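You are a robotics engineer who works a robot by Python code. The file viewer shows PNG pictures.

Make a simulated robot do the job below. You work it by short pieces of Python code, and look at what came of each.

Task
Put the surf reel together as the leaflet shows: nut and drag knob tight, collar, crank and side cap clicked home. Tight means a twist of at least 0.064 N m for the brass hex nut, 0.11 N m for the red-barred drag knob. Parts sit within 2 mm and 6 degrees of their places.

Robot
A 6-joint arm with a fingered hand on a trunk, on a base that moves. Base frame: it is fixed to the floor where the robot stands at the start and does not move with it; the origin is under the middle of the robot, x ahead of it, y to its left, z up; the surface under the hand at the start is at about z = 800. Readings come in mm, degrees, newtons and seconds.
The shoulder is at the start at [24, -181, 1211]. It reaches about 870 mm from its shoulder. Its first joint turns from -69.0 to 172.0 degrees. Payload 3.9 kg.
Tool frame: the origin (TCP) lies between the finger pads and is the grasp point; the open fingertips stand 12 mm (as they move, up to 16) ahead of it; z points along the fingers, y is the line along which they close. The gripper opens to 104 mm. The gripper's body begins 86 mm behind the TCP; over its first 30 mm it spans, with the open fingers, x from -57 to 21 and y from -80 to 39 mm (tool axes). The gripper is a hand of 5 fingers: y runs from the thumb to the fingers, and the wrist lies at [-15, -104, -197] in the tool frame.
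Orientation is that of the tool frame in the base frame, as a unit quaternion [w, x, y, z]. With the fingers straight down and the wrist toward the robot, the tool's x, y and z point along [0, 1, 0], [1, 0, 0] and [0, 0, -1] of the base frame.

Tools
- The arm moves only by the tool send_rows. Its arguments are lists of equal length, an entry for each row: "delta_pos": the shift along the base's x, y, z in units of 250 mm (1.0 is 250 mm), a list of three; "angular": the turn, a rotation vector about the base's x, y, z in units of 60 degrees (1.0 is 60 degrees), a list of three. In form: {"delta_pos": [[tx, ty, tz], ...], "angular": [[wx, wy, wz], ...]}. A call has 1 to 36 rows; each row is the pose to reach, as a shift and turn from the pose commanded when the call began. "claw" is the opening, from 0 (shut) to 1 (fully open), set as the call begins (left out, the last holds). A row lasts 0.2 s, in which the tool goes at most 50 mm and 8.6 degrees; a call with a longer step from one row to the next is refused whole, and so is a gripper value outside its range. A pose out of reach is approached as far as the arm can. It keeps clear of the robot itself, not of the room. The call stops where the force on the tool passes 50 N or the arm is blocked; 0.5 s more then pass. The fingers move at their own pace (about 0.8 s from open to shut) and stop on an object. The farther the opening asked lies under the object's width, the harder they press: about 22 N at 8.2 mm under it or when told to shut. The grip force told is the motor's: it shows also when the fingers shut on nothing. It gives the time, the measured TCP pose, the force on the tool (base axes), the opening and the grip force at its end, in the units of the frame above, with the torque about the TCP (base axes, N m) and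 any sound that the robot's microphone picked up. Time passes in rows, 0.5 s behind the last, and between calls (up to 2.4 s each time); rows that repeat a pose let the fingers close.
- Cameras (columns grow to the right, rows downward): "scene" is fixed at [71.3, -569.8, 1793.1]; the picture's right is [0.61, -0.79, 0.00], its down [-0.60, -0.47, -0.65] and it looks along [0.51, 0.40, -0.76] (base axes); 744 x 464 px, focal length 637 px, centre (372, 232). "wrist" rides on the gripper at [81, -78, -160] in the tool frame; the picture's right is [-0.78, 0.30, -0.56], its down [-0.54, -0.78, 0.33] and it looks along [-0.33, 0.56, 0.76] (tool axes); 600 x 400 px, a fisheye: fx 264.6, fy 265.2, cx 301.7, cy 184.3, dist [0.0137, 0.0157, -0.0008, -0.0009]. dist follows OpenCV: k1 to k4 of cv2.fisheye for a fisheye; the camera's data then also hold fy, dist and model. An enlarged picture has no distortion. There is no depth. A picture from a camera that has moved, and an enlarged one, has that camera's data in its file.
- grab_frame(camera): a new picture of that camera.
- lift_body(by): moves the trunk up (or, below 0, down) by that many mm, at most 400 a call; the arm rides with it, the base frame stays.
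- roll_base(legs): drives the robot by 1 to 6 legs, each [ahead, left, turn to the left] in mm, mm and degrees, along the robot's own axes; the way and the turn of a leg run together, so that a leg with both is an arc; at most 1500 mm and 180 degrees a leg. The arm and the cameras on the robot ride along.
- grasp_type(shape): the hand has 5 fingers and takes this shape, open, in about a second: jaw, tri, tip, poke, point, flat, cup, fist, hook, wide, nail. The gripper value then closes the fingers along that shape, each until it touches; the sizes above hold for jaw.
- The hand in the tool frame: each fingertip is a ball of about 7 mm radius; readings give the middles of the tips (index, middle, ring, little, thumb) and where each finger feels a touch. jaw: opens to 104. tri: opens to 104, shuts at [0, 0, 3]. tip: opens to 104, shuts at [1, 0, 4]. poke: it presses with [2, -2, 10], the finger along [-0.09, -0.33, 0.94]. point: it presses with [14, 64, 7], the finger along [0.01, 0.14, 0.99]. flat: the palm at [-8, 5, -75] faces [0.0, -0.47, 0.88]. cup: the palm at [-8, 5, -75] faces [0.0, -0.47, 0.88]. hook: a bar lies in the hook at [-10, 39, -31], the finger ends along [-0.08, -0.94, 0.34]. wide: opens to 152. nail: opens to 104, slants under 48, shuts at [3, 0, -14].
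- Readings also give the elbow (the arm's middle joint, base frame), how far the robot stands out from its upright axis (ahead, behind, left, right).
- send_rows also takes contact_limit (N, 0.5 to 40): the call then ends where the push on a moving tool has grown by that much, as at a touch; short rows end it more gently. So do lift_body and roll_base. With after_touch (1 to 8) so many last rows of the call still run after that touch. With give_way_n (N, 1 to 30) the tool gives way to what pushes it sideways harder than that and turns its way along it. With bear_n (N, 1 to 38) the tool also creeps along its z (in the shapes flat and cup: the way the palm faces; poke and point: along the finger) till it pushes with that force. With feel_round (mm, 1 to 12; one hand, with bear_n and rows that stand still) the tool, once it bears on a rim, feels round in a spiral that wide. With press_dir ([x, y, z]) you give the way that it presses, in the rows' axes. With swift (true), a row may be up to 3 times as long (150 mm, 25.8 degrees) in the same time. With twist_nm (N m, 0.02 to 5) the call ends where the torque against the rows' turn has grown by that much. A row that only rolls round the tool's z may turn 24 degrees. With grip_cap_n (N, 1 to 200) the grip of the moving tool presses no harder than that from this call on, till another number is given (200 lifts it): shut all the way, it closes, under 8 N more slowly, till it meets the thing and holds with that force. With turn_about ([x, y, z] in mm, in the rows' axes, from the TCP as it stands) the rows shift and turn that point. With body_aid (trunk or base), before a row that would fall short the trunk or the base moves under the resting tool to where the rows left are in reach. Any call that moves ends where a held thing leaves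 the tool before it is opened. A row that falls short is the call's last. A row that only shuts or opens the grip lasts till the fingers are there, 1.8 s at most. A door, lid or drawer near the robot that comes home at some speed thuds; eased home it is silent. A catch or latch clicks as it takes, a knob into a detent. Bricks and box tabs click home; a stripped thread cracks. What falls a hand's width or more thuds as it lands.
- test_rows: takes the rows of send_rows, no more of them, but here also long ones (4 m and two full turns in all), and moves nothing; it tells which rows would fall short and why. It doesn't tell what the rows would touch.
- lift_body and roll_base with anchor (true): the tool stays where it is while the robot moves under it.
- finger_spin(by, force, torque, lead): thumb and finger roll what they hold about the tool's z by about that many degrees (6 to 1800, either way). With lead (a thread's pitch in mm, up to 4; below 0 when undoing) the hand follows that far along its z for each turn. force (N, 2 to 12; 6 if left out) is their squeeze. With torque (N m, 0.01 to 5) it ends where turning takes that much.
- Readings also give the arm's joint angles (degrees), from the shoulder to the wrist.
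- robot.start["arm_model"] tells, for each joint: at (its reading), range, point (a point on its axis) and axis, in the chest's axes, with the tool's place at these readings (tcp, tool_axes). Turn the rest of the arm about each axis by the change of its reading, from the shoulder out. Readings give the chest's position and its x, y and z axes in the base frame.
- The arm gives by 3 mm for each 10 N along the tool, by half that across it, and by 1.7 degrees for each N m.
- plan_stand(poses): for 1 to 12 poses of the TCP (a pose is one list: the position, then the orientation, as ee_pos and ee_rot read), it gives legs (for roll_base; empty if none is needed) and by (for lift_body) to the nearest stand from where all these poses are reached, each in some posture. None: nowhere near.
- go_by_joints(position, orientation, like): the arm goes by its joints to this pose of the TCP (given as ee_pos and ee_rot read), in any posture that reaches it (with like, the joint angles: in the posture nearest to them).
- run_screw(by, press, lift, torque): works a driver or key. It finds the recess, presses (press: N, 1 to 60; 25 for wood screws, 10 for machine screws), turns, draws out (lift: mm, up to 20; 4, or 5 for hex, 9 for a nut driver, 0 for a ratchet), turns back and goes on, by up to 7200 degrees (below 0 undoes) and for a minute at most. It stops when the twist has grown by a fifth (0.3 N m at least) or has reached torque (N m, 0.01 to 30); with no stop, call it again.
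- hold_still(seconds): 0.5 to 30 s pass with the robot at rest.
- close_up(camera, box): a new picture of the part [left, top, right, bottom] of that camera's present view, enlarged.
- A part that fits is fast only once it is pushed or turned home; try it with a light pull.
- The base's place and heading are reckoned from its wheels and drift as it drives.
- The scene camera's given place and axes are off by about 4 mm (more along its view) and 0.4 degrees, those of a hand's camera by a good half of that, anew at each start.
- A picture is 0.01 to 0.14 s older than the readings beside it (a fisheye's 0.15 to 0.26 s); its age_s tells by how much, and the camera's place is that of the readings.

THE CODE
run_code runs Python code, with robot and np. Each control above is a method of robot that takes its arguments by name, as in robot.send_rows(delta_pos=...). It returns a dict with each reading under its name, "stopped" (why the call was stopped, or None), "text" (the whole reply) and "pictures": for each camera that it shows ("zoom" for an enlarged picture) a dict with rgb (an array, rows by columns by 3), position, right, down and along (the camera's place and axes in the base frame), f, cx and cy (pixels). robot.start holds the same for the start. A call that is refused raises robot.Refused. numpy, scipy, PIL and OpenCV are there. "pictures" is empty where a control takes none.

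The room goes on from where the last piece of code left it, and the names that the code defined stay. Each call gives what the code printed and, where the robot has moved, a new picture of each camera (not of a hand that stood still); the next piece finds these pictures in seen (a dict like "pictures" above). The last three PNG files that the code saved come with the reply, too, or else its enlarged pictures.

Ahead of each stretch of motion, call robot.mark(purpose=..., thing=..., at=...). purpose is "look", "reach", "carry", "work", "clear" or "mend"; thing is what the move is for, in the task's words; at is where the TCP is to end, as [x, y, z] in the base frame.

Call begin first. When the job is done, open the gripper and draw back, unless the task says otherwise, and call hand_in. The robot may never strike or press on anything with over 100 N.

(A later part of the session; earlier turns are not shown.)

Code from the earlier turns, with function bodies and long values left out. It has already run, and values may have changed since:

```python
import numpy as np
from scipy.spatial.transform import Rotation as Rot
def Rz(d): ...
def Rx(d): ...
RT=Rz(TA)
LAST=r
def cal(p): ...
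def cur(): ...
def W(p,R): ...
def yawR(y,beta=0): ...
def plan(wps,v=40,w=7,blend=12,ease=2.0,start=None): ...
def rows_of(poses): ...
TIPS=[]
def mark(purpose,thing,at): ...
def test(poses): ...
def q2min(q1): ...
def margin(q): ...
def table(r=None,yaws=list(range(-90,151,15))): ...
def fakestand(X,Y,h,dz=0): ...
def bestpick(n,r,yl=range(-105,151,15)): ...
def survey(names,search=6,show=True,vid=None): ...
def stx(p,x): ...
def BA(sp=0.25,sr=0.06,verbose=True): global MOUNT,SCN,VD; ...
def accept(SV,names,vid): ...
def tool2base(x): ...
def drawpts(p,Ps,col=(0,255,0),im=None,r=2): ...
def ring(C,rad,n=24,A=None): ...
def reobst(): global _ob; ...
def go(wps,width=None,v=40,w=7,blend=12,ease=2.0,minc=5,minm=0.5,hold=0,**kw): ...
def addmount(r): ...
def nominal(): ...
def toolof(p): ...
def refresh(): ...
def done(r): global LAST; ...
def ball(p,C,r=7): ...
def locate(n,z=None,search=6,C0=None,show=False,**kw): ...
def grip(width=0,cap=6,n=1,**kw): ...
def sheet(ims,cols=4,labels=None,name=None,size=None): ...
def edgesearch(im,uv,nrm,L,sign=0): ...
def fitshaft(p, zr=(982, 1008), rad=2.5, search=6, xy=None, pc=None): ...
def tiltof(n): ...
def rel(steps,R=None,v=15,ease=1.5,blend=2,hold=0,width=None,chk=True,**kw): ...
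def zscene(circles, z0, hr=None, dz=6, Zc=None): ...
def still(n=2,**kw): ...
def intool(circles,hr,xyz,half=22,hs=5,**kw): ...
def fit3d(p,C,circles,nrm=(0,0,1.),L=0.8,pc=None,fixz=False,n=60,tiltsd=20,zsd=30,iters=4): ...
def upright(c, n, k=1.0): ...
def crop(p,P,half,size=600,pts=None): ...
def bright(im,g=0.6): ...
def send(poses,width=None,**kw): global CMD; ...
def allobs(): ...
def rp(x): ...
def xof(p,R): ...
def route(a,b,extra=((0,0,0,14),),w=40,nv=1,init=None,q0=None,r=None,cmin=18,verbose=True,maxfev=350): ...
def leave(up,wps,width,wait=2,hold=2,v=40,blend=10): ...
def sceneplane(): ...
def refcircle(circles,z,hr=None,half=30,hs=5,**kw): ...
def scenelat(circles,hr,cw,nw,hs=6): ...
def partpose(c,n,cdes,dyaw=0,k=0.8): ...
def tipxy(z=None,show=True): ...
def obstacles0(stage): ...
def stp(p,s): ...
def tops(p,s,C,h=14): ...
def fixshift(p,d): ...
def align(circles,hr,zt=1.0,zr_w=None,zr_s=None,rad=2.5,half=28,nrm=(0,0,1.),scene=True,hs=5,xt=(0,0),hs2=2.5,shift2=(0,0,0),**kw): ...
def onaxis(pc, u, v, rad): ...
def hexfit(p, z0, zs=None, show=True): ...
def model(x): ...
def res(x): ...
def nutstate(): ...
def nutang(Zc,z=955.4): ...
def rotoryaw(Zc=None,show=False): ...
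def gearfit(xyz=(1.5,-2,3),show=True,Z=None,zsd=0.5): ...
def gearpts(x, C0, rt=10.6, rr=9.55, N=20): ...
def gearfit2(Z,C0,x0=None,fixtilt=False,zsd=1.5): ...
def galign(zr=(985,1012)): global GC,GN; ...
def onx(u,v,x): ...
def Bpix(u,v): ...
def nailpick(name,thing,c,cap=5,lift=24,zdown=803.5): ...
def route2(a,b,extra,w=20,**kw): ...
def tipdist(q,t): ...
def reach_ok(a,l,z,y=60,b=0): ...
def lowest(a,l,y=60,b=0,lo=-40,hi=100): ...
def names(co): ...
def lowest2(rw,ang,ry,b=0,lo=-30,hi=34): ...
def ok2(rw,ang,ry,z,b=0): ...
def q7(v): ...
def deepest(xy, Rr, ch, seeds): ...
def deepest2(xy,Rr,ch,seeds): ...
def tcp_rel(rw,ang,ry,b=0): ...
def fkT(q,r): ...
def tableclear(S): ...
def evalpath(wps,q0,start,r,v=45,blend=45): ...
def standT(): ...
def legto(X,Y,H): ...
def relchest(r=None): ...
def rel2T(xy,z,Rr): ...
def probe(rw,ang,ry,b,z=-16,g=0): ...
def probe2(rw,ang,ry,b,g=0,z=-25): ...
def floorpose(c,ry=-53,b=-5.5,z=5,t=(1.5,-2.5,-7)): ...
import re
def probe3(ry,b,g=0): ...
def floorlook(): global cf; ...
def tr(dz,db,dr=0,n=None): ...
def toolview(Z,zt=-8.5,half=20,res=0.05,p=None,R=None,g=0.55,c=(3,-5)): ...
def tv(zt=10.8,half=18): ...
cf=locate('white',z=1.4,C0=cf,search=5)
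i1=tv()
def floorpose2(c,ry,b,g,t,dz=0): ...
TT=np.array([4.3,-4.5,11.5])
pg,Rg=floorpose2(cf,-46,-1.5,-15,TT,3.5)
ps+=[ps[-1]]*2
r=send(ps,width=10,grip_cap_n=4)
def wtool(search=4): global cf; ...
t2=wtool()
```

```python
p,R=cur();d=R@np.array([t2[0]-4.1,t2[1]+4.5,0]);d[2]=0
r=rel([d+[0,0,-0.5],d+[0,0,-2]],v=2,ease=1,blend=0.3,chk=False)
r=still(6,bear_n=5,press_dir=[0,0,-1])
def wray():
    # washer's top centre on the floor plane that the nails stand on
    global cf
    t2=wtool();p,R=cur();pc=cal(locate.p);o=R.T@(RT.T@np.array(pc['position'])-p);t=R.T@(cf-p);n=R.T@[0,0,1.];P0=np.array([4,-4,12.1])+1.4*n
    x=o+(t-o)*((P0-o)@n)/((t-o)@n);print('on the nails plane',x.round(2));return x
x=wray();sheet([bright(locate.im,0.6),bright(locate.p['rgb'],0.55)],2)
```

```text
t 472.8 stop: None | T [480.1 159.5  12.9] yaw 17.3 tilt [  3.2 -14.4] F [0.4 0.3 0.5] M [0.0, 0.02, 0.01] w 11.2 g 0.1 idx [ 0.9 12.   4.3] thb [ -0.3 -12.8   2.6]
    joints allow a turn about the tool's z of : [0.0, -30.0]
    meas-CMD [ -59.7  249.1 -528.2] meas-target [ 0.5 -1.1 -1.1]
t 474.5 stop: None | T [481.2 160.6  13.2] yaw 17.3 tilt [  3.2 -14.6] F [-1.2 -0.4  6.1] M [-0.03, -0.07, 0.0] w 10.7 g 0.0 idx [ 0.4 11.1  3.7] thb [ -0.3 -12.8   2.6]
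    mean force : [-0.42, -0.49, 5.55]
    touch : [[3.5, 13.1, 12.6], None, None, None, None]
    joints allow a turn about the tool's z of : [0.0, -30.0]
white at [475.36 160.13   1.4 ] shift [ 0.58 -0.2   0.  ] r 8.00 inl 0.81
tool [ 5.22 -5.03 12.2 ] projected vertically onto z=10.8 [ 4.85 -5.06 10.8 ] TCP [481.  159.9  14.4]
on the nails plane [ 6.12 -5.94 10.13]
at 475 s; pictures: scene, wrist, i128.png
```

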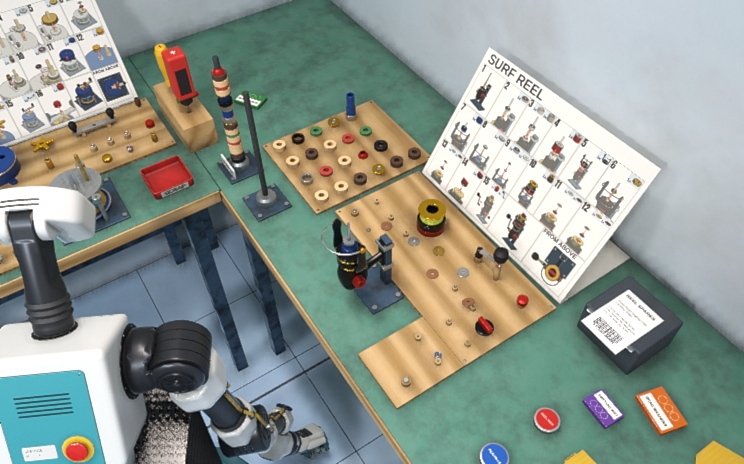

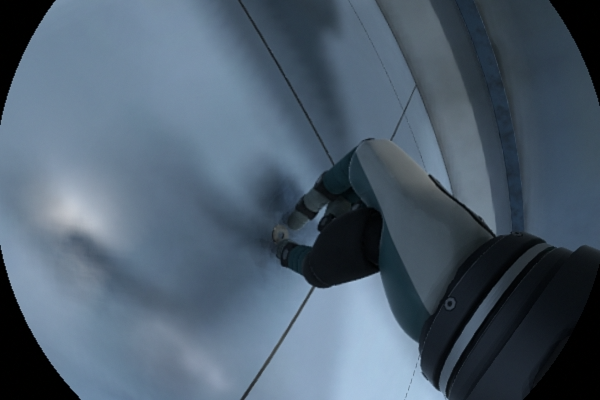

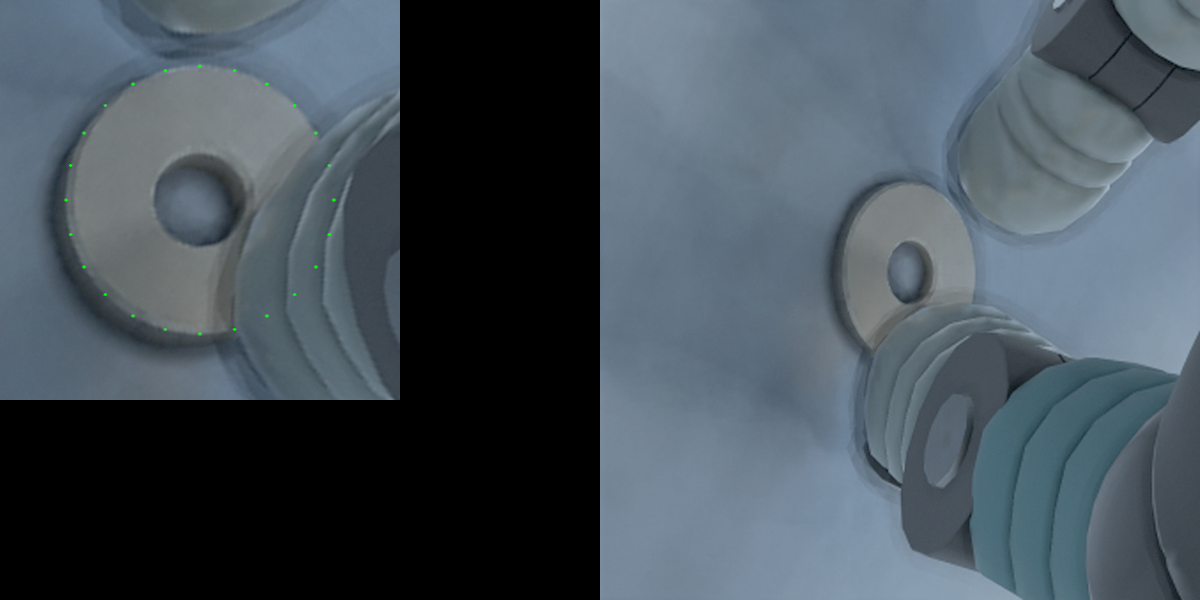

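```python
p,R=cur();d=R@np.array([x[0]-4.3,x[1]+5.0,0]);d[2]=0
Rn=Rot.from_rotvec(np.radians(-1.3)*R[:,0]).as_matrix()@R
piv=R@np.array([4,0,12.]);sh_=piv-Rn@R.T@piv
ps=plan([W(p+[0,0,2.2],R),W(p+d+sh_+[0,0,2.2],Rn),W(p+d+sh_+[0,0,0.8],Rn)],v=1.6,ease=0.5,blend=0.3);print(test(ps))
r=send(ps)
r=still(6,bear_n=5,press_dir=[0,0,-1])
x=wray();sheet([bright(locate.im,0.6),bright(locate.p['rgb'],0.55)],2)
```

```text
every row is in reach
t 475.4 stop: None | T [478.3 160.6  14.1] yaw 17.2 tilt [  4.6 -14.4] F [0.6 0.  3.2] M [-0.02, -0.06, -0.03] w 9.4 g 0.0 idx [-0.5 15.3  4.9] thb [ -0.3 -12.8   2.6]
    touch : [[3.0, 17.7, 12.8], None, None, None, None]
    joints allow a turn about the tool's z of : [0.0, -30.0]
    meas-CMD [ -59.8  248.9 -527.8] meas-target [-1.  -0.6 -1.1]
t 476.9 stop: None | T [479.4 162.3  14.2] yaw 17.3 tilt [  4.7 -14.2] F [ 2.4 -1.3  6.7] M [-0.02, -0.1, -0.03] w 7.6 g 0.1 idx [ 0.3 12.6  4.5] thb [  0.1 -12.    3.1]
    mean force : [1.09, -1.16, 5.01]
    touch : [[3.0, 14.8, 13.2], None, None, None, None]
    joints allow a turn about the tool's z of : [0.0, -30.0]
white at [475.37 161.1    1.4 ] shift [0.01 0.98 0.  ] r 7.95 inl 0.78
tool [ 3.4  -4.64 11.96] projected vertically onto z=10.8 [ 3.09 -4.63 10.8 ] TCP [479.8 162.3  13.8]
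on the nails plane [ 3.98 -5.22 10.65]
at 477 s; pictures: scene, wrist, i129.png
```

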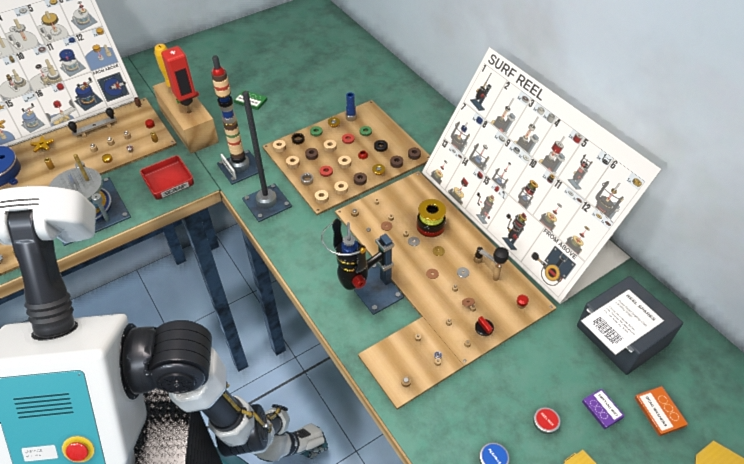

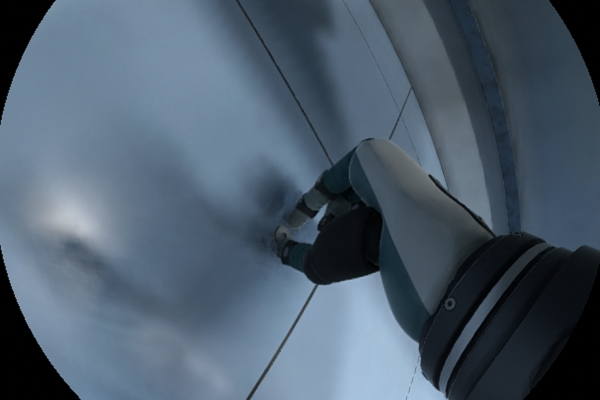

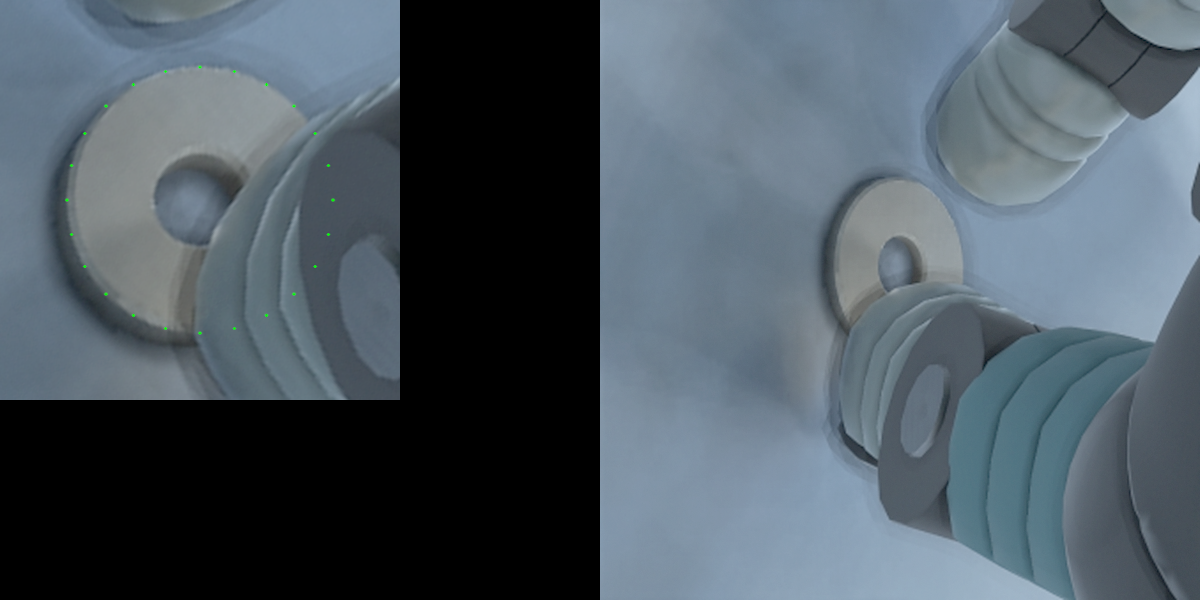

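```python
p,R=cur();axh=R[:,0]*[1,1,0];axh/=np.linalg.norm(axh)
kw=dict(delta_pos=[[0,0,0]]*3,angular=[(RT@axh*a/60).tolist() for a in (-0.8,-1.6,-1.6)])
print(robot.test_rows(**kw)['text'].split('\n')[0])
r=done(robot.send_rows(**kw,turn_about=(RT@R@np.array([3,14,12.5])).tolist(),bear_n=4,press_dir=[0,0,-1]))
r=still(5,claw=0,grip_cap_n=8,bear_n=4,press_dir=[0,0,-1]);print(r['fingertips'])
i1=tv();sheet([i1,bright(tv.Z['rgb'],0.55)],2)
```

```text
every row is in reach
t 477.6 stop: None | T [477.3 161.3  12.2] yaw 17.3 tilt [  5.3 -14. ] F [-0.8 -0.1  2. ] M [0.03, 0.05, -0.01] w 9.7 g 0.0 idx [ 1.3 11.1  3.9] thb [  0.1 -12.    3.1]
    touch : [None, None, None, None, [3.1, -16.3, 12.3]]
    out of reach, approached as far as the arm can : row 2 (row 2: the arm would meet the robot's body; short by 0.0 mm and 0.0 degrees)
    joints allow a turn about the tool's z of : [0.0, -30.0]
t 478.7 stop: None | T [477.5 161.4  12.9] yaw 17.3 tilt [  5.3 -14. ] F [ 0.4 -0.1  1.5] M [-0.01, -0.03, 0.02] w 0.0 g 3.3 idx [2.  4.7 4. ] thb [-0.1 -5.7  3.1]
    mean force : [0.61, 0.15, 1.62]
    out of reach, approached as far as the arm can : row 2 (row 2: the arm would meet the robot's body; short by 0.0 mm and 0.0 degrees)
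    joints allow a turn about the tool's z of : [0.0, -30.0]
[[2.0, 4.7, 4.0], [-8.7, -2.5, -51.3], [-25.1, -7.3, -58.4], [-35.8, -7.9, -64.7], [-0.1, -5.7, 3.1]]
at 479 s; pictures: scene, wrist, i130.png
```

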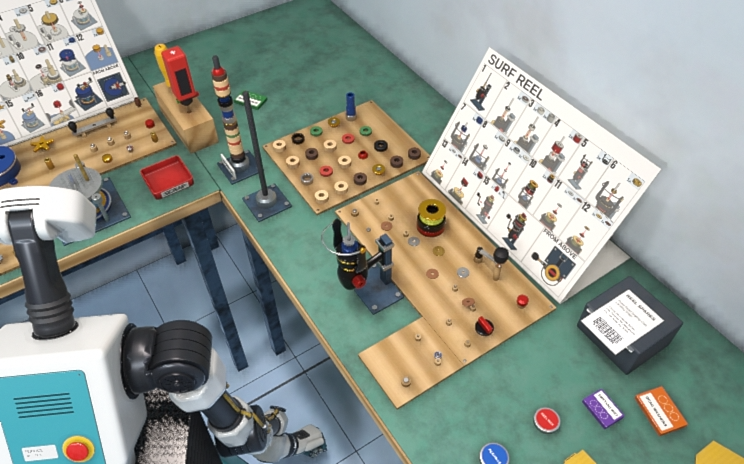

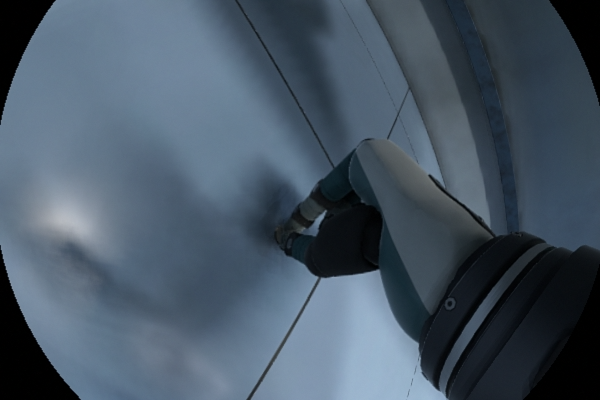

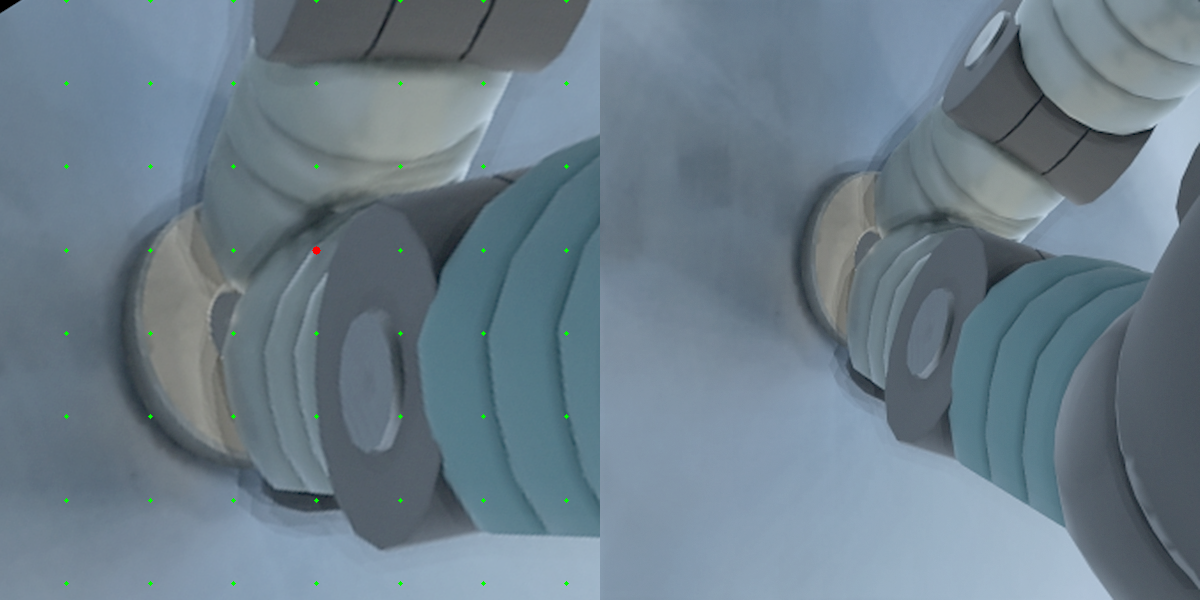

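```python
r=still(6,claw=0,grip_cap_n=12);print(r['fingertips'])
i1=tv();sheet([i1,bright(tv.Z['rgb'],0.55)],2)
```

```text
t 480.4 stop: None | T [477.6 161.7  13. ] yaw 17.3 tilt [  5.3 -14. ] F [0.8 0.2 0. ] M [-0.01, 0.01, -0.01] w 0.0 g 12.1 idx [3.1 2.6 4.7] thb [-1.2 -5.8  3.3]
    mean force : [-0.01, -0.04, 0.91]
    joints allow a turn about the tool's z of : [0.0, -30.0]
[[3.1, 2.6, 4.7], [-9.0, -2.8, -58.2], [-24.7, -4.7, -64.8], [-37.3, -5.1, -70.7], [-1.2, -5.8, 3.3]]
at 480 s; pictures: scene, wrist, i131.png
```

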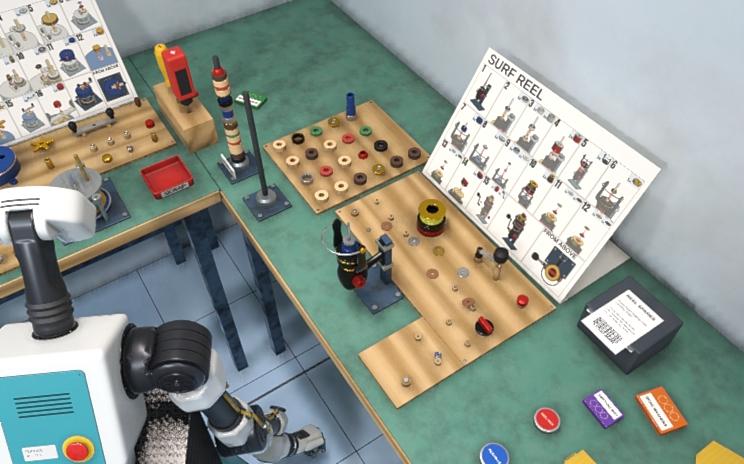

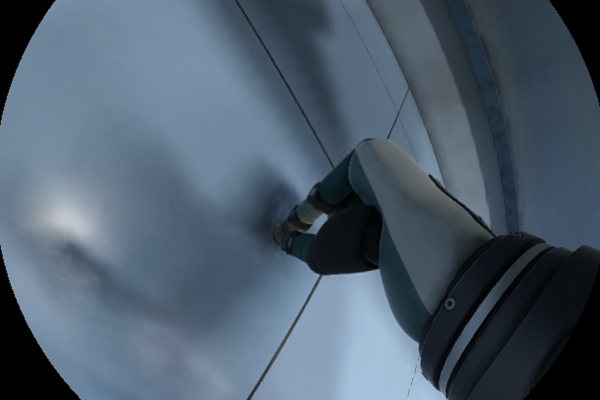

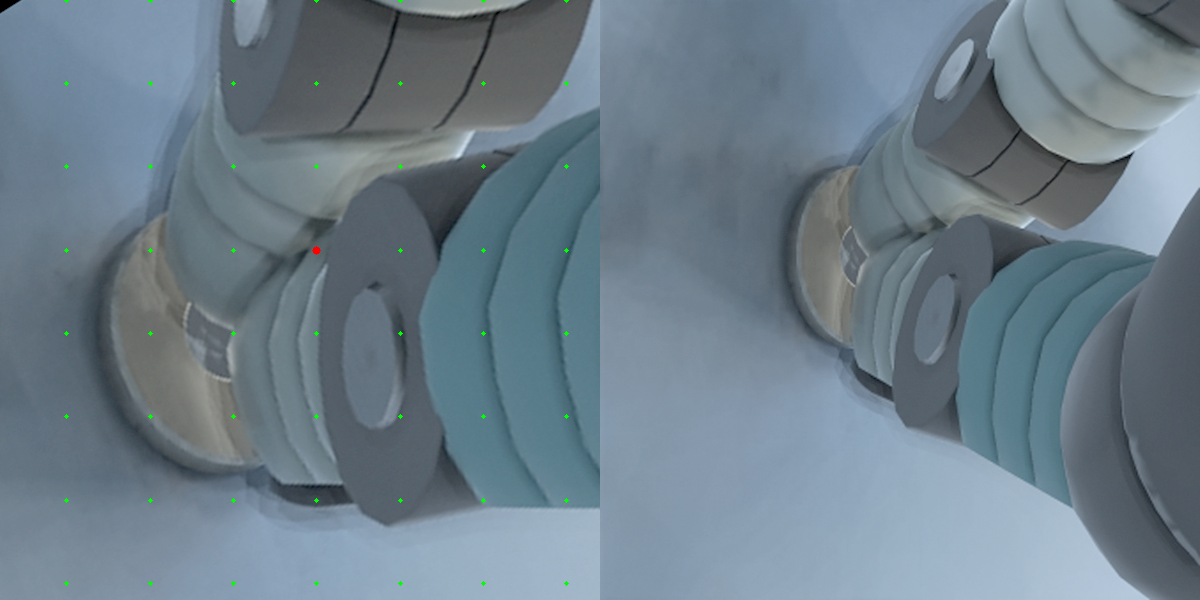

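```python
r=done(robot.send_rows(delta_pos=[[0,0,z/250] for z in (1,2,3.5,5,6,6,6)],angular=[[0,0,0]]*7));print(r['fingertips'],r.get('touch'))
i1=tv();sheet([i1,bright(tv.Z['rgb'],0.55)],2)
```

```text
t 483.0 stop: None | T [477.7 160.5  19.2] yaw 17.3 tilt [  5.3 -14. ] F [ 1.  -0.3 -0.6] M [-0.01, 0.01, 0.01] w 0.0 g 11.8 idx [2.6 1.9 4.4] thb [-6.2 -3.9  2.5]
    mean force : [0.04, 0.11, 0.06]
    joints allow a turn about the tool's z of : [0.0, -30.0]
[[2.6, 1.9, 4.4], [-8.8, -4.0, -54.9], [-24.8, -4.8, -63.2], [-37.0, -6.8, -68.2], [-6.2, -3.9, 2.5]] None
at 483 s; pictures: scene, wrist, i132.png
```

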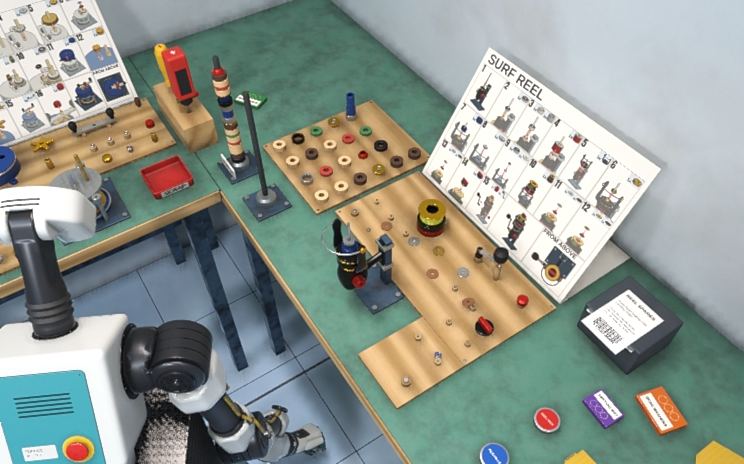

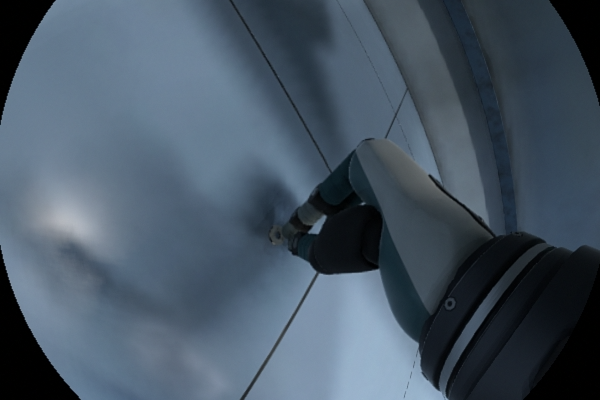

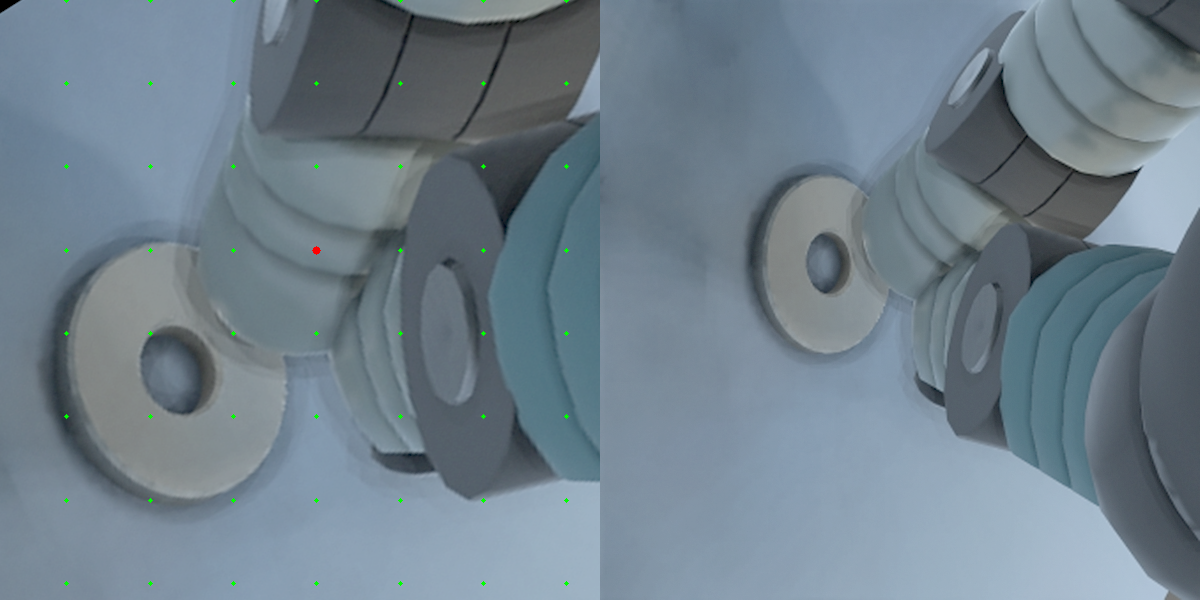

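```python
def floorpose2(c,ry,b,g,t,dz=0,stand=None,verbose=True):
    X,Y,H=stand or standT();Rt=Rz(H+ry)@Rx(g)@yawR(0,b);p=np.r_[c[:2],0.75]-Rt@np.array(t)+[0,0,dz]
    w=Rz(-H)@(p+Rt@[-15,-104,-197]-[X,Y,0]);floorpose2.w=w
    if verbose:print('wrist r %.1f ang %.1f z %.1f'%(np.hypot(*w[:2]),np.degrees(np.arctan2(w[1],w[0])),w[2]))
    return p,Rt
cf=locate('white',z=1.4,C0=cf,search=6)
TN=np.array([6.7,-4.4,-7.7])
for ry in (-53,-49,-45,-41):floorpose2(cf,ry,-4.2,-6,TN)
pg,Rg=floorpose2(cf,-49,-4.2,-6,TN);w=floorpose2.w;want=334.5*np.array([np.cos(np.radians(-52)),np.sin(np.radians(-52))]);d=w[:2]-want;print('base shift',d)
p,R=cur()
ps=plan([W(p+[0,0,6],R),W(np.r_[pg[:2]+[3,0],26],Rg)],v=10,w=5,blend=2);print(test(ps))
```

```text
white at [473.18 162.95   1.4 ] shift [-2.19  1.84  0.  ] r 7.92 inl 0.88
wrist r 356.5 ang -50.4 z 198.0
wrist r 356.5 ang -51.4 z 198.0
wrist r 357.1 ang -52.4 z 198.0
wrist r 358.2 ang -53.3 z 198.0
wrist r 356.5 ang -51.4 z 198.0
base shift [ 16.46955925 -15.06995213]
every row is in reach
at 485 s; pictures: scene, wrist, 1474_zoom.png
```

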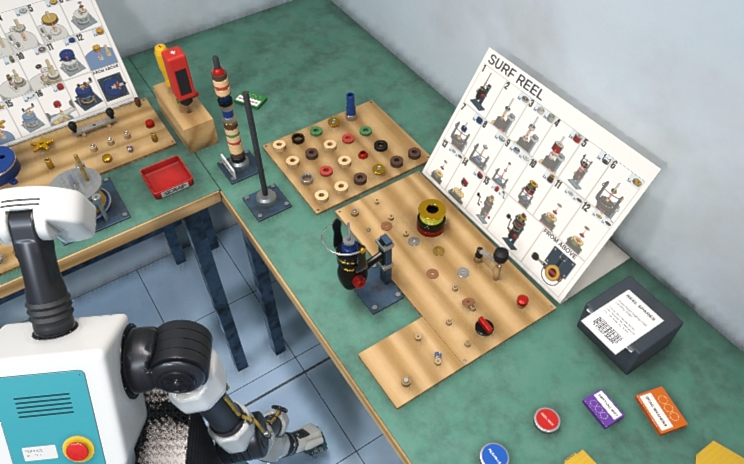

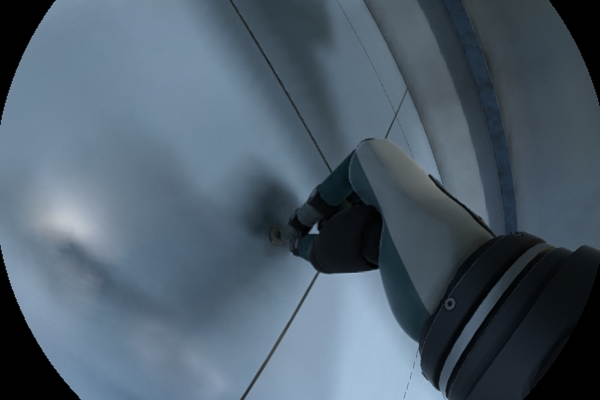

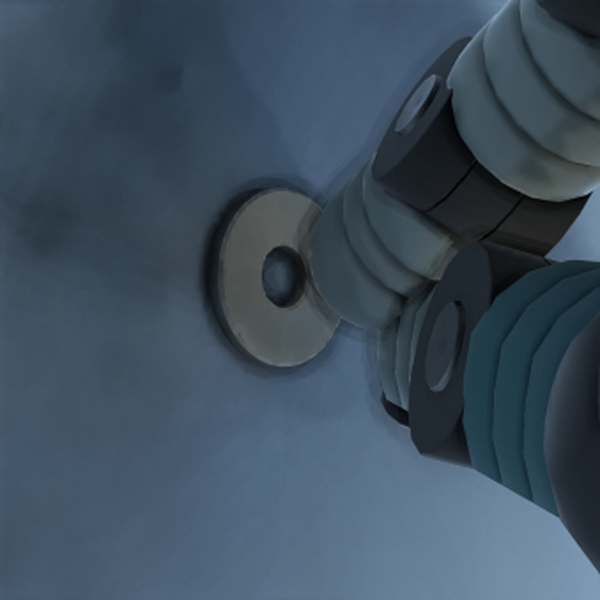

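```python
import inspect
print(cur()); print(standT()); print(cf, TN)
print(LAST['text'])
print(len(ps), ps[-1])
```

```text
(array([477.61687432, 163.16140529,  19.08374658]), array([[-0.28349514,  0.95467562,  0.09069164],
       [ 0.9221646 ,  0.29734194, -0.24738678],
       [-0.26314056,  0.01349967, -0.96466305]]))
(np.float64(42.088022004668005), np.float64(65.79398455584355), 63.5)
[473.18274453 162.94716012   1.4       ] [ 6.7 -4.4 -7.7]
time: 483.0
ee_pos: [503.9, -4.6, 19.2]
ee_rot: [0.097, 0.712, 0.689, -0.089]
force: [0.8, -0.6, -0.6]
mean force: [0.04, 0.11, 0.06]
torque: [-0.01, 0.01, 0.01]
gripper_width: 0.0
grasp_force: 11.8
shape: tip
fingertips: [[2.6, 1.9, 4.4], [-8.8, -4.0, -54.9], [-24.8, -4.8, -63.2], [-37.0, -6.8, -68.2], [-6.2, -3.9, 2.5]]
joint angles: [23.8, 8.8, 0.0, 41.8, 118.8, 32.5, -84.1]
elbow: [313.9, -27.2, 511.6]
joints allow a turn about the tool's z of: [0.0, -30.0]
trunk travel left (down, up): [0.0, 457.0]
robot x, y, heading: [61.3, 48.4, 44.4]
stands out: [339.0, 314.0, 284.0, 391.0]
chest position: [137.7, 124.2, 859.7]
chest axes: [[0.6134, 0.5984, -0.5154], [-0.6972, 0.7168, 0.0024], [0.3709, 0.3579, 0.8569]]
5 (array([481.76295477, 156.64387006,  26.        ]), array([[-0.2490084 ,  0.96746444, -0.04480384],
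       [ 0.96284403,  0.24229597, -0.11926459],
       [-0.10452846, -0.07283699, -0.99185108]]))
at 485 s; pictures: none, as the robot has not moved
```

```python
mark('mend','white washer',[481.8,156.6,26])
print(test(ps))
r=send(ps,40,grip_cap_n=5)
r=done(robot.grasp_type(shape='nail'))
base=refresh();print(cur())
for leg in [(16.5,-15.1),(15,-14),(18,-16)]:
    X,Y,H=standT();d=Rz(H)@np.r_[leg,0]
    floorpose2(cf,-49,-4.2,-6,TN,stand=(X+d[0],Y+d[1],H))
for t in TIPS:
    if t[0]=='nail' and 8<t[1]<30: print(t[1],t[2],t[3][[0,4]].tolist())
```

```text
every row is in reach
t 486.8 stop: None | T [482.1 153.9  25.4] yaw 14.3 tilt [-2.4 -6.7] F [-0.4  0.7 -0.5] M [0.04, 0.0, -0.04] w 40.6 g 0.1 idx [-0.1 27.5  4.3] thb [  0.1 -28.    3.6]
    joints allow a turn about the tool's z of : [50.0, -20.0]
    meas-CMD [ -60.2  248.7 -523.5] meas-target [ 0.3 -2.7 -0.6]
t 487.7 stop: None | T [482.1 154.2  25.4] yaw 14.3 tilt [-2.4 -6.7] F [ 0.9 -1.   0.3] M [0.0, 0.02, -0.01] w 97.5 g 0.1 idx [ 0.1 56.9  2.3] thb [  0.2 -58.1   2.2]
(array([482.20926798, 155.51359422,  26.36024715]), array([[-0.25177946,  0.96679403, -0.04377667],
       [ 0.96274582,  0.24560233, -0.11313698],
       [-0.09862851, -0.07063137, -0.99261454]]))
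wrist r 334.5 ang -52.0 z 198.0
wrist r 336.2 ang -51.9 z 198.0
wrist r 332.8 ang -52.1 z 198.0
23.9 0.0 [[2.4, 19.8, -13.6], [1.6, -19.8, -15.4]]
23.9 0.0 [[2.4, 19.8, -13.6], [1.6, -19.8, -15.4]]
23.9 0.0 [[2.4, 19.8, -13.6], [1.6, -19.8, -15.4]]
25.2 0.1 [[2.8, 19.5, -13.9], [1.6, -19.8, -15.4]]
11.4 5.2 [[4.0, 8.1, -14.2], [1.5, -17.2, -14.7]]
8.4 5.3 [[3.1, 8.1, -12.6], [3.7, -16.0, -14.9]]
8.5 5.1 [[3.1, 8.1, -12.6], [3.7, -16.0, -14.9]]
8.1 5.7 [[4.1, 7.2, -13.7], [2.6, -16.6, -14.1]]
25.9 0.1 [[1.7, 20.4, -13.6], [2.1, -21.2, -14.9]]
26.2 0.0 [[1.9, 21.2, -13.2], [2.0, -21.5, -14.3]]
26.2 0.2 [[1.9, 21.2, -13.2], [2.0, -21.5, -14.3]]
27.3 0.0 [[1.5, 20.1, -14.4], [2.0, -21.5, -14.3]]
13.6 4.8 [[2.9, 12.7, -13.2], [3.1, -14.5, -14.8]]
12.8 4.8 [[2.9, 12.7, -13.2], [3.1, -14.5, -14.8]]
12.9 5.1 [[4.3, 12.6, -13.7], [2.2, -13.8, -15.1]]
12.9 5.0 [[4.3, 12.6, -13.7], [1.8, -14.4, -14.9]]
12.9 5.1 [[4.3, 12.6, -13.7], [1.8, -14.4, -14.9]]
26.0 0.1 [[2.3, 19.8, -13.0], [2.1, -21.3, -15.5]]
27.1 0.1 [[1.1, 19.7, -14.3], [1.7, -20.3, -15.4]]
27.0 0.1 [[1.8, 21.4, -14.0], [1.7, -20.3, -15.4]]
26.7 0.0 [[2.1, 19.3, -14.1], [3.4, -21.3, -15.4]]
8.9 5.4 [[4.1, 9.9, -13.9], [1.2, -13.6, -15.4]]
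8.4 3.3 [[3.4, 10.5, -12.5], [1.2, -13.6, -15.4]]
8.4 3.4 [[3.4, 10.5, -12.5], [1.2, -13.6, -15.4]]
8.5 3.3 [[3.4, 10.5, -12.5], [1.2, -13.6, -15.4]]
8.5 3.2 [[3.4, 10.5, -12.5], [1.2, -13.6, -15.4]]
25.7 0.1 [[2.8, 20.0, -14.0], [2.1, -20.5, -14.5]]
25.7 0.0 [[2.8, 20.0, -14.0], [2.1, -20.5, -14.5]]
25.7 0.0 [[2.8, 20.0, -14.0], [1.1, -20.8, -15.3]]
25.7 0.0 [[2.8, 20.0, -14.0], [1.1, -20.8, -15.3]]
25.7 0.1 [[2.8, 20.0, -14.0], [1.1, -20.8, -15.3]]
25.7 0.1 [[2.8, 20.0, -14.0], [1.1, -20.8, -15.3]]
25.7 0.1 [[2.8, 20.0, -14.0], [1.1, -20.8, -15.3]]
22.3 0.0 [[3.0, 17.9, -13.9], [2.0, -19.3, -15.3]]
22.3 0.0 [[3.0, 17.9, -13.9], [2.0, -19.3, -15.3]]
22.3 0.0 [[3.0, 17.9, -13.9], [2.0, -19.3, -15.3]]
22.4 0.1 [[3.0, 17.9, -13.9], [2.0, -19.3, -15.3]]
15.3 0.0 [[3.1, 14.1, -13.9], [3.1, -16.6, -15.6]]
14.9 0.0 [[3.0, 12.9, -14.9], [3.1, -16.6, -15.6]]
15.2 0.1 [[4.0, 12.8, -16.1], [3.1, -16.6, -15.6]]
15.3 0.0 [[4.0, 12.8, -16.1], [3.1, -16.6, -15.6]]
12.9 3.8 [[3.9, 10.3, -17.4], [3.3, -13.5, -16.6]]
17.2 0.2 [[2.6, 15.3, -15.3], [3.0, -15.8, -14.1]]
17.3 0.0 [[2.3, 20.2, -11.0], [2.7, -16.6, -14.8]]
26.5 0.1 [[1.9, 20.7, -12.1], [2.0, -22.8, -14.6]]
26.7 0.0 [[2.1, 19.6, -13.7], [2.0, -22.8, -14.6]]
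17.5 0.0 [[3.3, 14.1, -15.5], [1.7, -16.3, -14.6]]
16.4 0.0 [[2.9, 13.3, -15.9], [1.7, -16.3, -14.6]]
14.4 0.1 [[3.4, 12.4, -16.4], [1.8, -14.6, -15.3]]
17.1 0.0 [[3.5, 15.6, -12.0], [1.8, -14.6, -15.3]]
15.8 0.1 [[2.9, 14.2, -13.9], [1.8, -14.6, -15.3]]
at 488 s; pictures: scene, wrist
```

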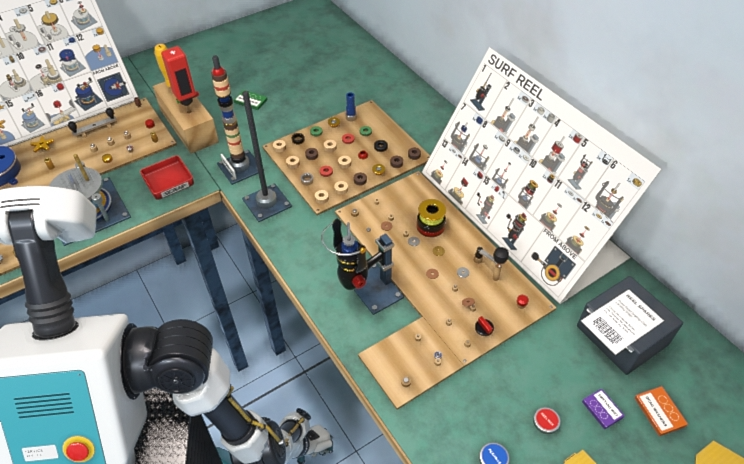

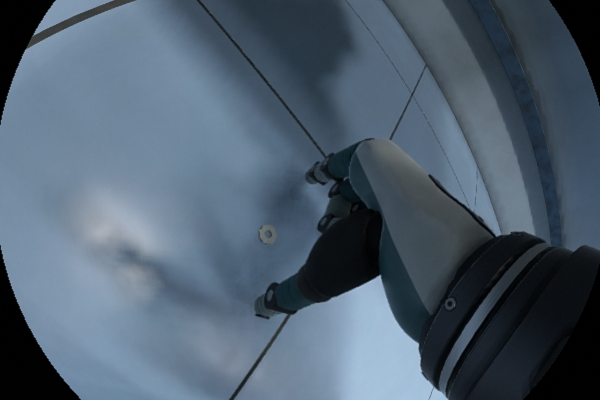

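```python
r=done(robot.roll_base(legs=[[16.0,-14.7,0]]))
print(standT());base=refresh()
cf=locate('white',z=1.4,C0=cf,search=8);print(cf)
floorpose2(cf,-49,-4.2,-6,TN)
sheet([bright(locate.p['rgb'],0.55)],1)
```

```text
t 490.8 stop: None | T [501.8 163.   25.1] yaw 14.3 tilt [-2.4 -6.7] F [ 0.8  0.3 -0.7] M [0.02, -0.05, 0.0] w 97.5 g 0.0 idx [ 0.1 56.9  2.3] thb [  0.2 -58.1   2.2]
(np.float64(61.96802891194813), np.float64(75.00622236033459), 63.4)
white at [471.89 161.96   1.4 ] shift [-1.29 -0.98  0.  ] r 7.88 inl 0.89
[471.88925091 161.96344453   1.4       ]
wrist r 333.7 ang -52.2 z 198.0
at 491 s; pictures: scene, wrist, i133.png
```

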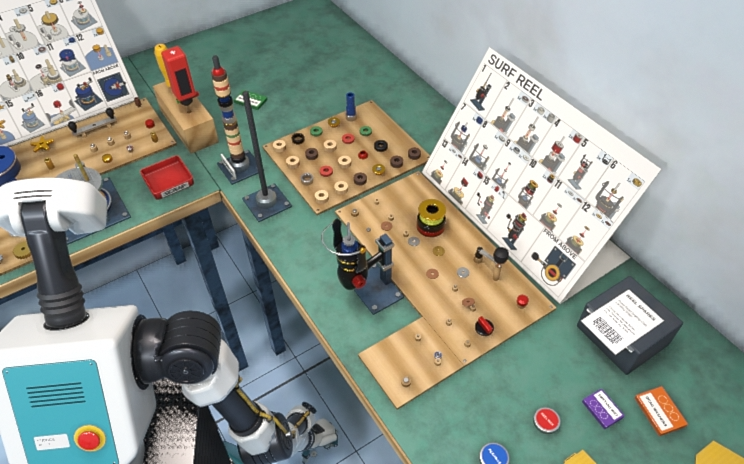

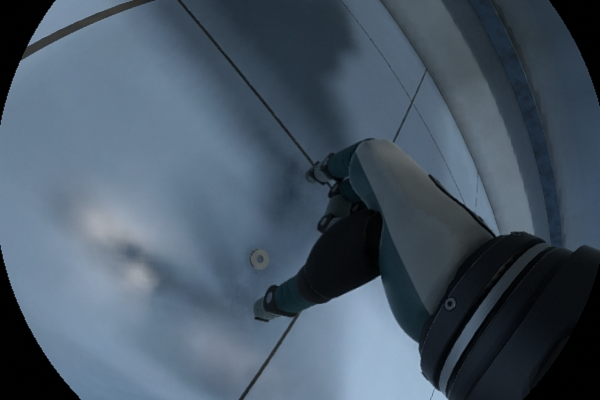

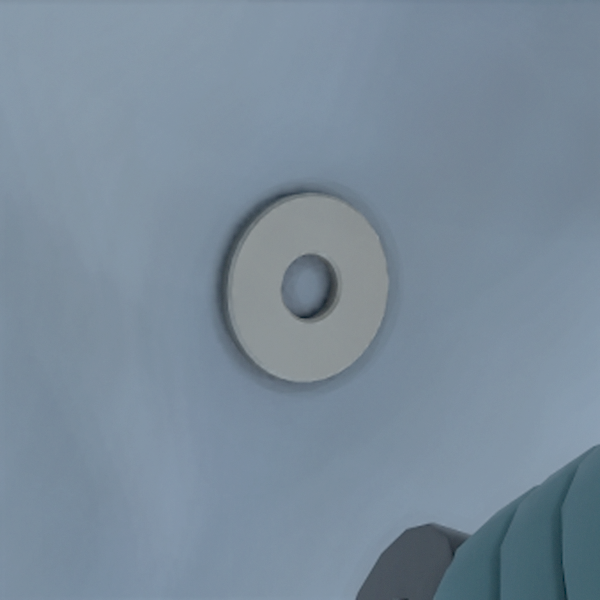

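```python
def probe4(ry,b,g,t=TN):
    p,Rt=floorpose2(cf,ry,b,g,t,verbose=False);w=floorpose2.w.copy()
    ps=plan([W(p+[0,0,8],Rt)],v=14,w=4,blend=2);ps+=[(p+[0,0,6-k],Rt) for k in range(0,18,1)]
    tx=robot.test_rows(**rows_of(ps[:36]))['text'].split('\n')[0]
    m=re.search(r'\(row (\d+): ([^;]*); short by ([\d.]+)',tx)
    return (round(np.hypot(*w[:2]),1),round(w[2],1),round(p[2],1)),((round(ps[int(m.group(1))-1][0][2]-p[2]),'body' if 'body' in m.group(2) else 'str',m.group(3)) if m else 'ok')
for b in (-2,-3,-4.2):
  for g in (0,-6):
    for ry in (-55,-49,-43):
        print(b,g,ry,probe4(ry,b,g))
```

```text
-2 0 -55 ((np.float64(325.3), np.float64(193.4), np.float64(-7.1)), (10, 'body', '4.0'))
-2 0 -49 ((np.float64(328.1), np.float64(193.4), np.float64(-7.1)), (8, 'body', '5.0'))
-2 0 -43 ((np.float64(332.1), np.float64(193.4), np.float64(-7.1)), (3, 'str', '4.0'))
-2 -6 -55 ((np.float64(326.2), np.float64(194.6), np.float64(-6.4)), (8, 'body', '5.0'))
-2 -6 -49 ((np.float64(326.3), np.float64(194.6), np.float64(-6.4)), (10, 'body', '3.0'))
-2 -6 -43 ((np.float64(327.7), np.float64(194.6), np.float64(-6.4)), (8, 'body', '5.0'))
-3 0 -55 ((np.float64(328.7), np.float64(195.0), np.float64(-7.2)), (8, 'body', '3.0'))
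-3 0 -49 ((np.float64(331.5), np.float64(195.0), np.float64(-7.2)), (0, 'str', '3.0'))
-3 0 -43 ((np.float64(335.4), np.float64(195.0), np.float64(-7.2)), (1, 'str', '4.0'))
-3 -6 -55 ((np.float64(329.6), np.float64(196.2), np.float64(-6.4)), (5, 'body', '4.0'))
-3 -6 -49 ((np.float64(329.7), np.float64(196.2), np.float64(-6.4)), (6, 'body', '3.0'))
-3 -6 -43 ((np.float64(331.0), np.float64(196.2), np.float64(-6.4)), (4, 'body', '3.0'))
-4.2 0 -55 ((np.float64(332.8), np.float64(196.8), np.float64(-7.3)), (-2, 'str', '3.0'))
-4.2 0 -49 ((np.float64(335.5), np.float64(196.8), np.float64(-7.3)), (-1, 'str', '3.0'))
-4.2 0 -43 ((np.float64(339.4), np.float64(196.8), np.float64(-7.3)), (0, 'str', '3.0'))
-4.2 -6 -55 ((np.float64(333.7), np.float64(198.0), np.float64(-6.5)), (-3, 'str', '4.0'))
-4.2 -6 -49 ((np.float64(333.7), np.float64(198.0), np.float64(-6.5)), (-3, 'str', '3.0'))
-4.2 -6 -43 ((np.float64(334.9), np.float64(198.0), np.float64(-6.5)), (-3, 'str', '3.0'))
at 493 s; pictures: scene, wrist
```

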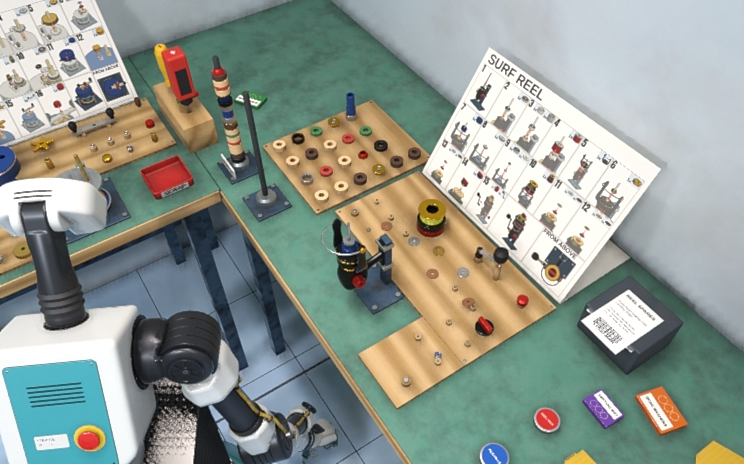

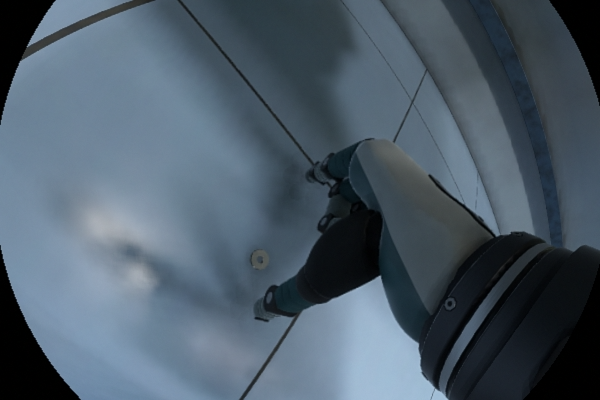

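```python
pg,Rg=floorpose2(cf,-48,-4.2,-6,TN)
mark('mend','white washer',pg)
p,R=cur()
ps=[(p,R)]+plan([W(pg+[0,0,24],Rg),W(pg+[0,0,7],Rg)],v=12,w=4,blend=4);ps+=[ps[-1]]*2
print(test(ps),len(ps))
r=send(ps,20)
im=tv(-9,18);wtool();print(LAST['joint angles'])
sheet([im,bright(tv.Z['rgb'],0.55)],2)
```

```text
wrist r 333.8 ang -52.5 z 198.0
every row is in reach 9
t 497.3 stop: None | T [478.5 155.6   1. ] yaw 15.2 tilt [-2.2 -6.7] F [ 1.   0.  -0.3] M [0.04, 0.01, -0.02] w 20.7 g 0.0 idx [  2.9  16.9 -13.9] thb [  1.5 -18.4 -15.4]
    mean force : [-0.21, -0.01, 0.42]
    joints allow a turn about the tool's z of : [20.0, -20.0]
    meas-CMD [ -40.9  257.4 -523. ] meas-target [ 1.  -0.2  0.5]
white at [474.04 160.7    1.4 ] shift [ 2.16 -1.26  0.  ] r 7.98 inl 0.96
tool [ 6.13 -3.42 -0.28] projected vertically onto z=10.8 [ 7.29 -2.62 10.8 ] TCP [479.  155.7   1.5]
[24.0, 10.7, 0.0, 35.7, 119.9, 20.8, -75.5]
at 497 s; pictures: scene, wrist, i134.png
```

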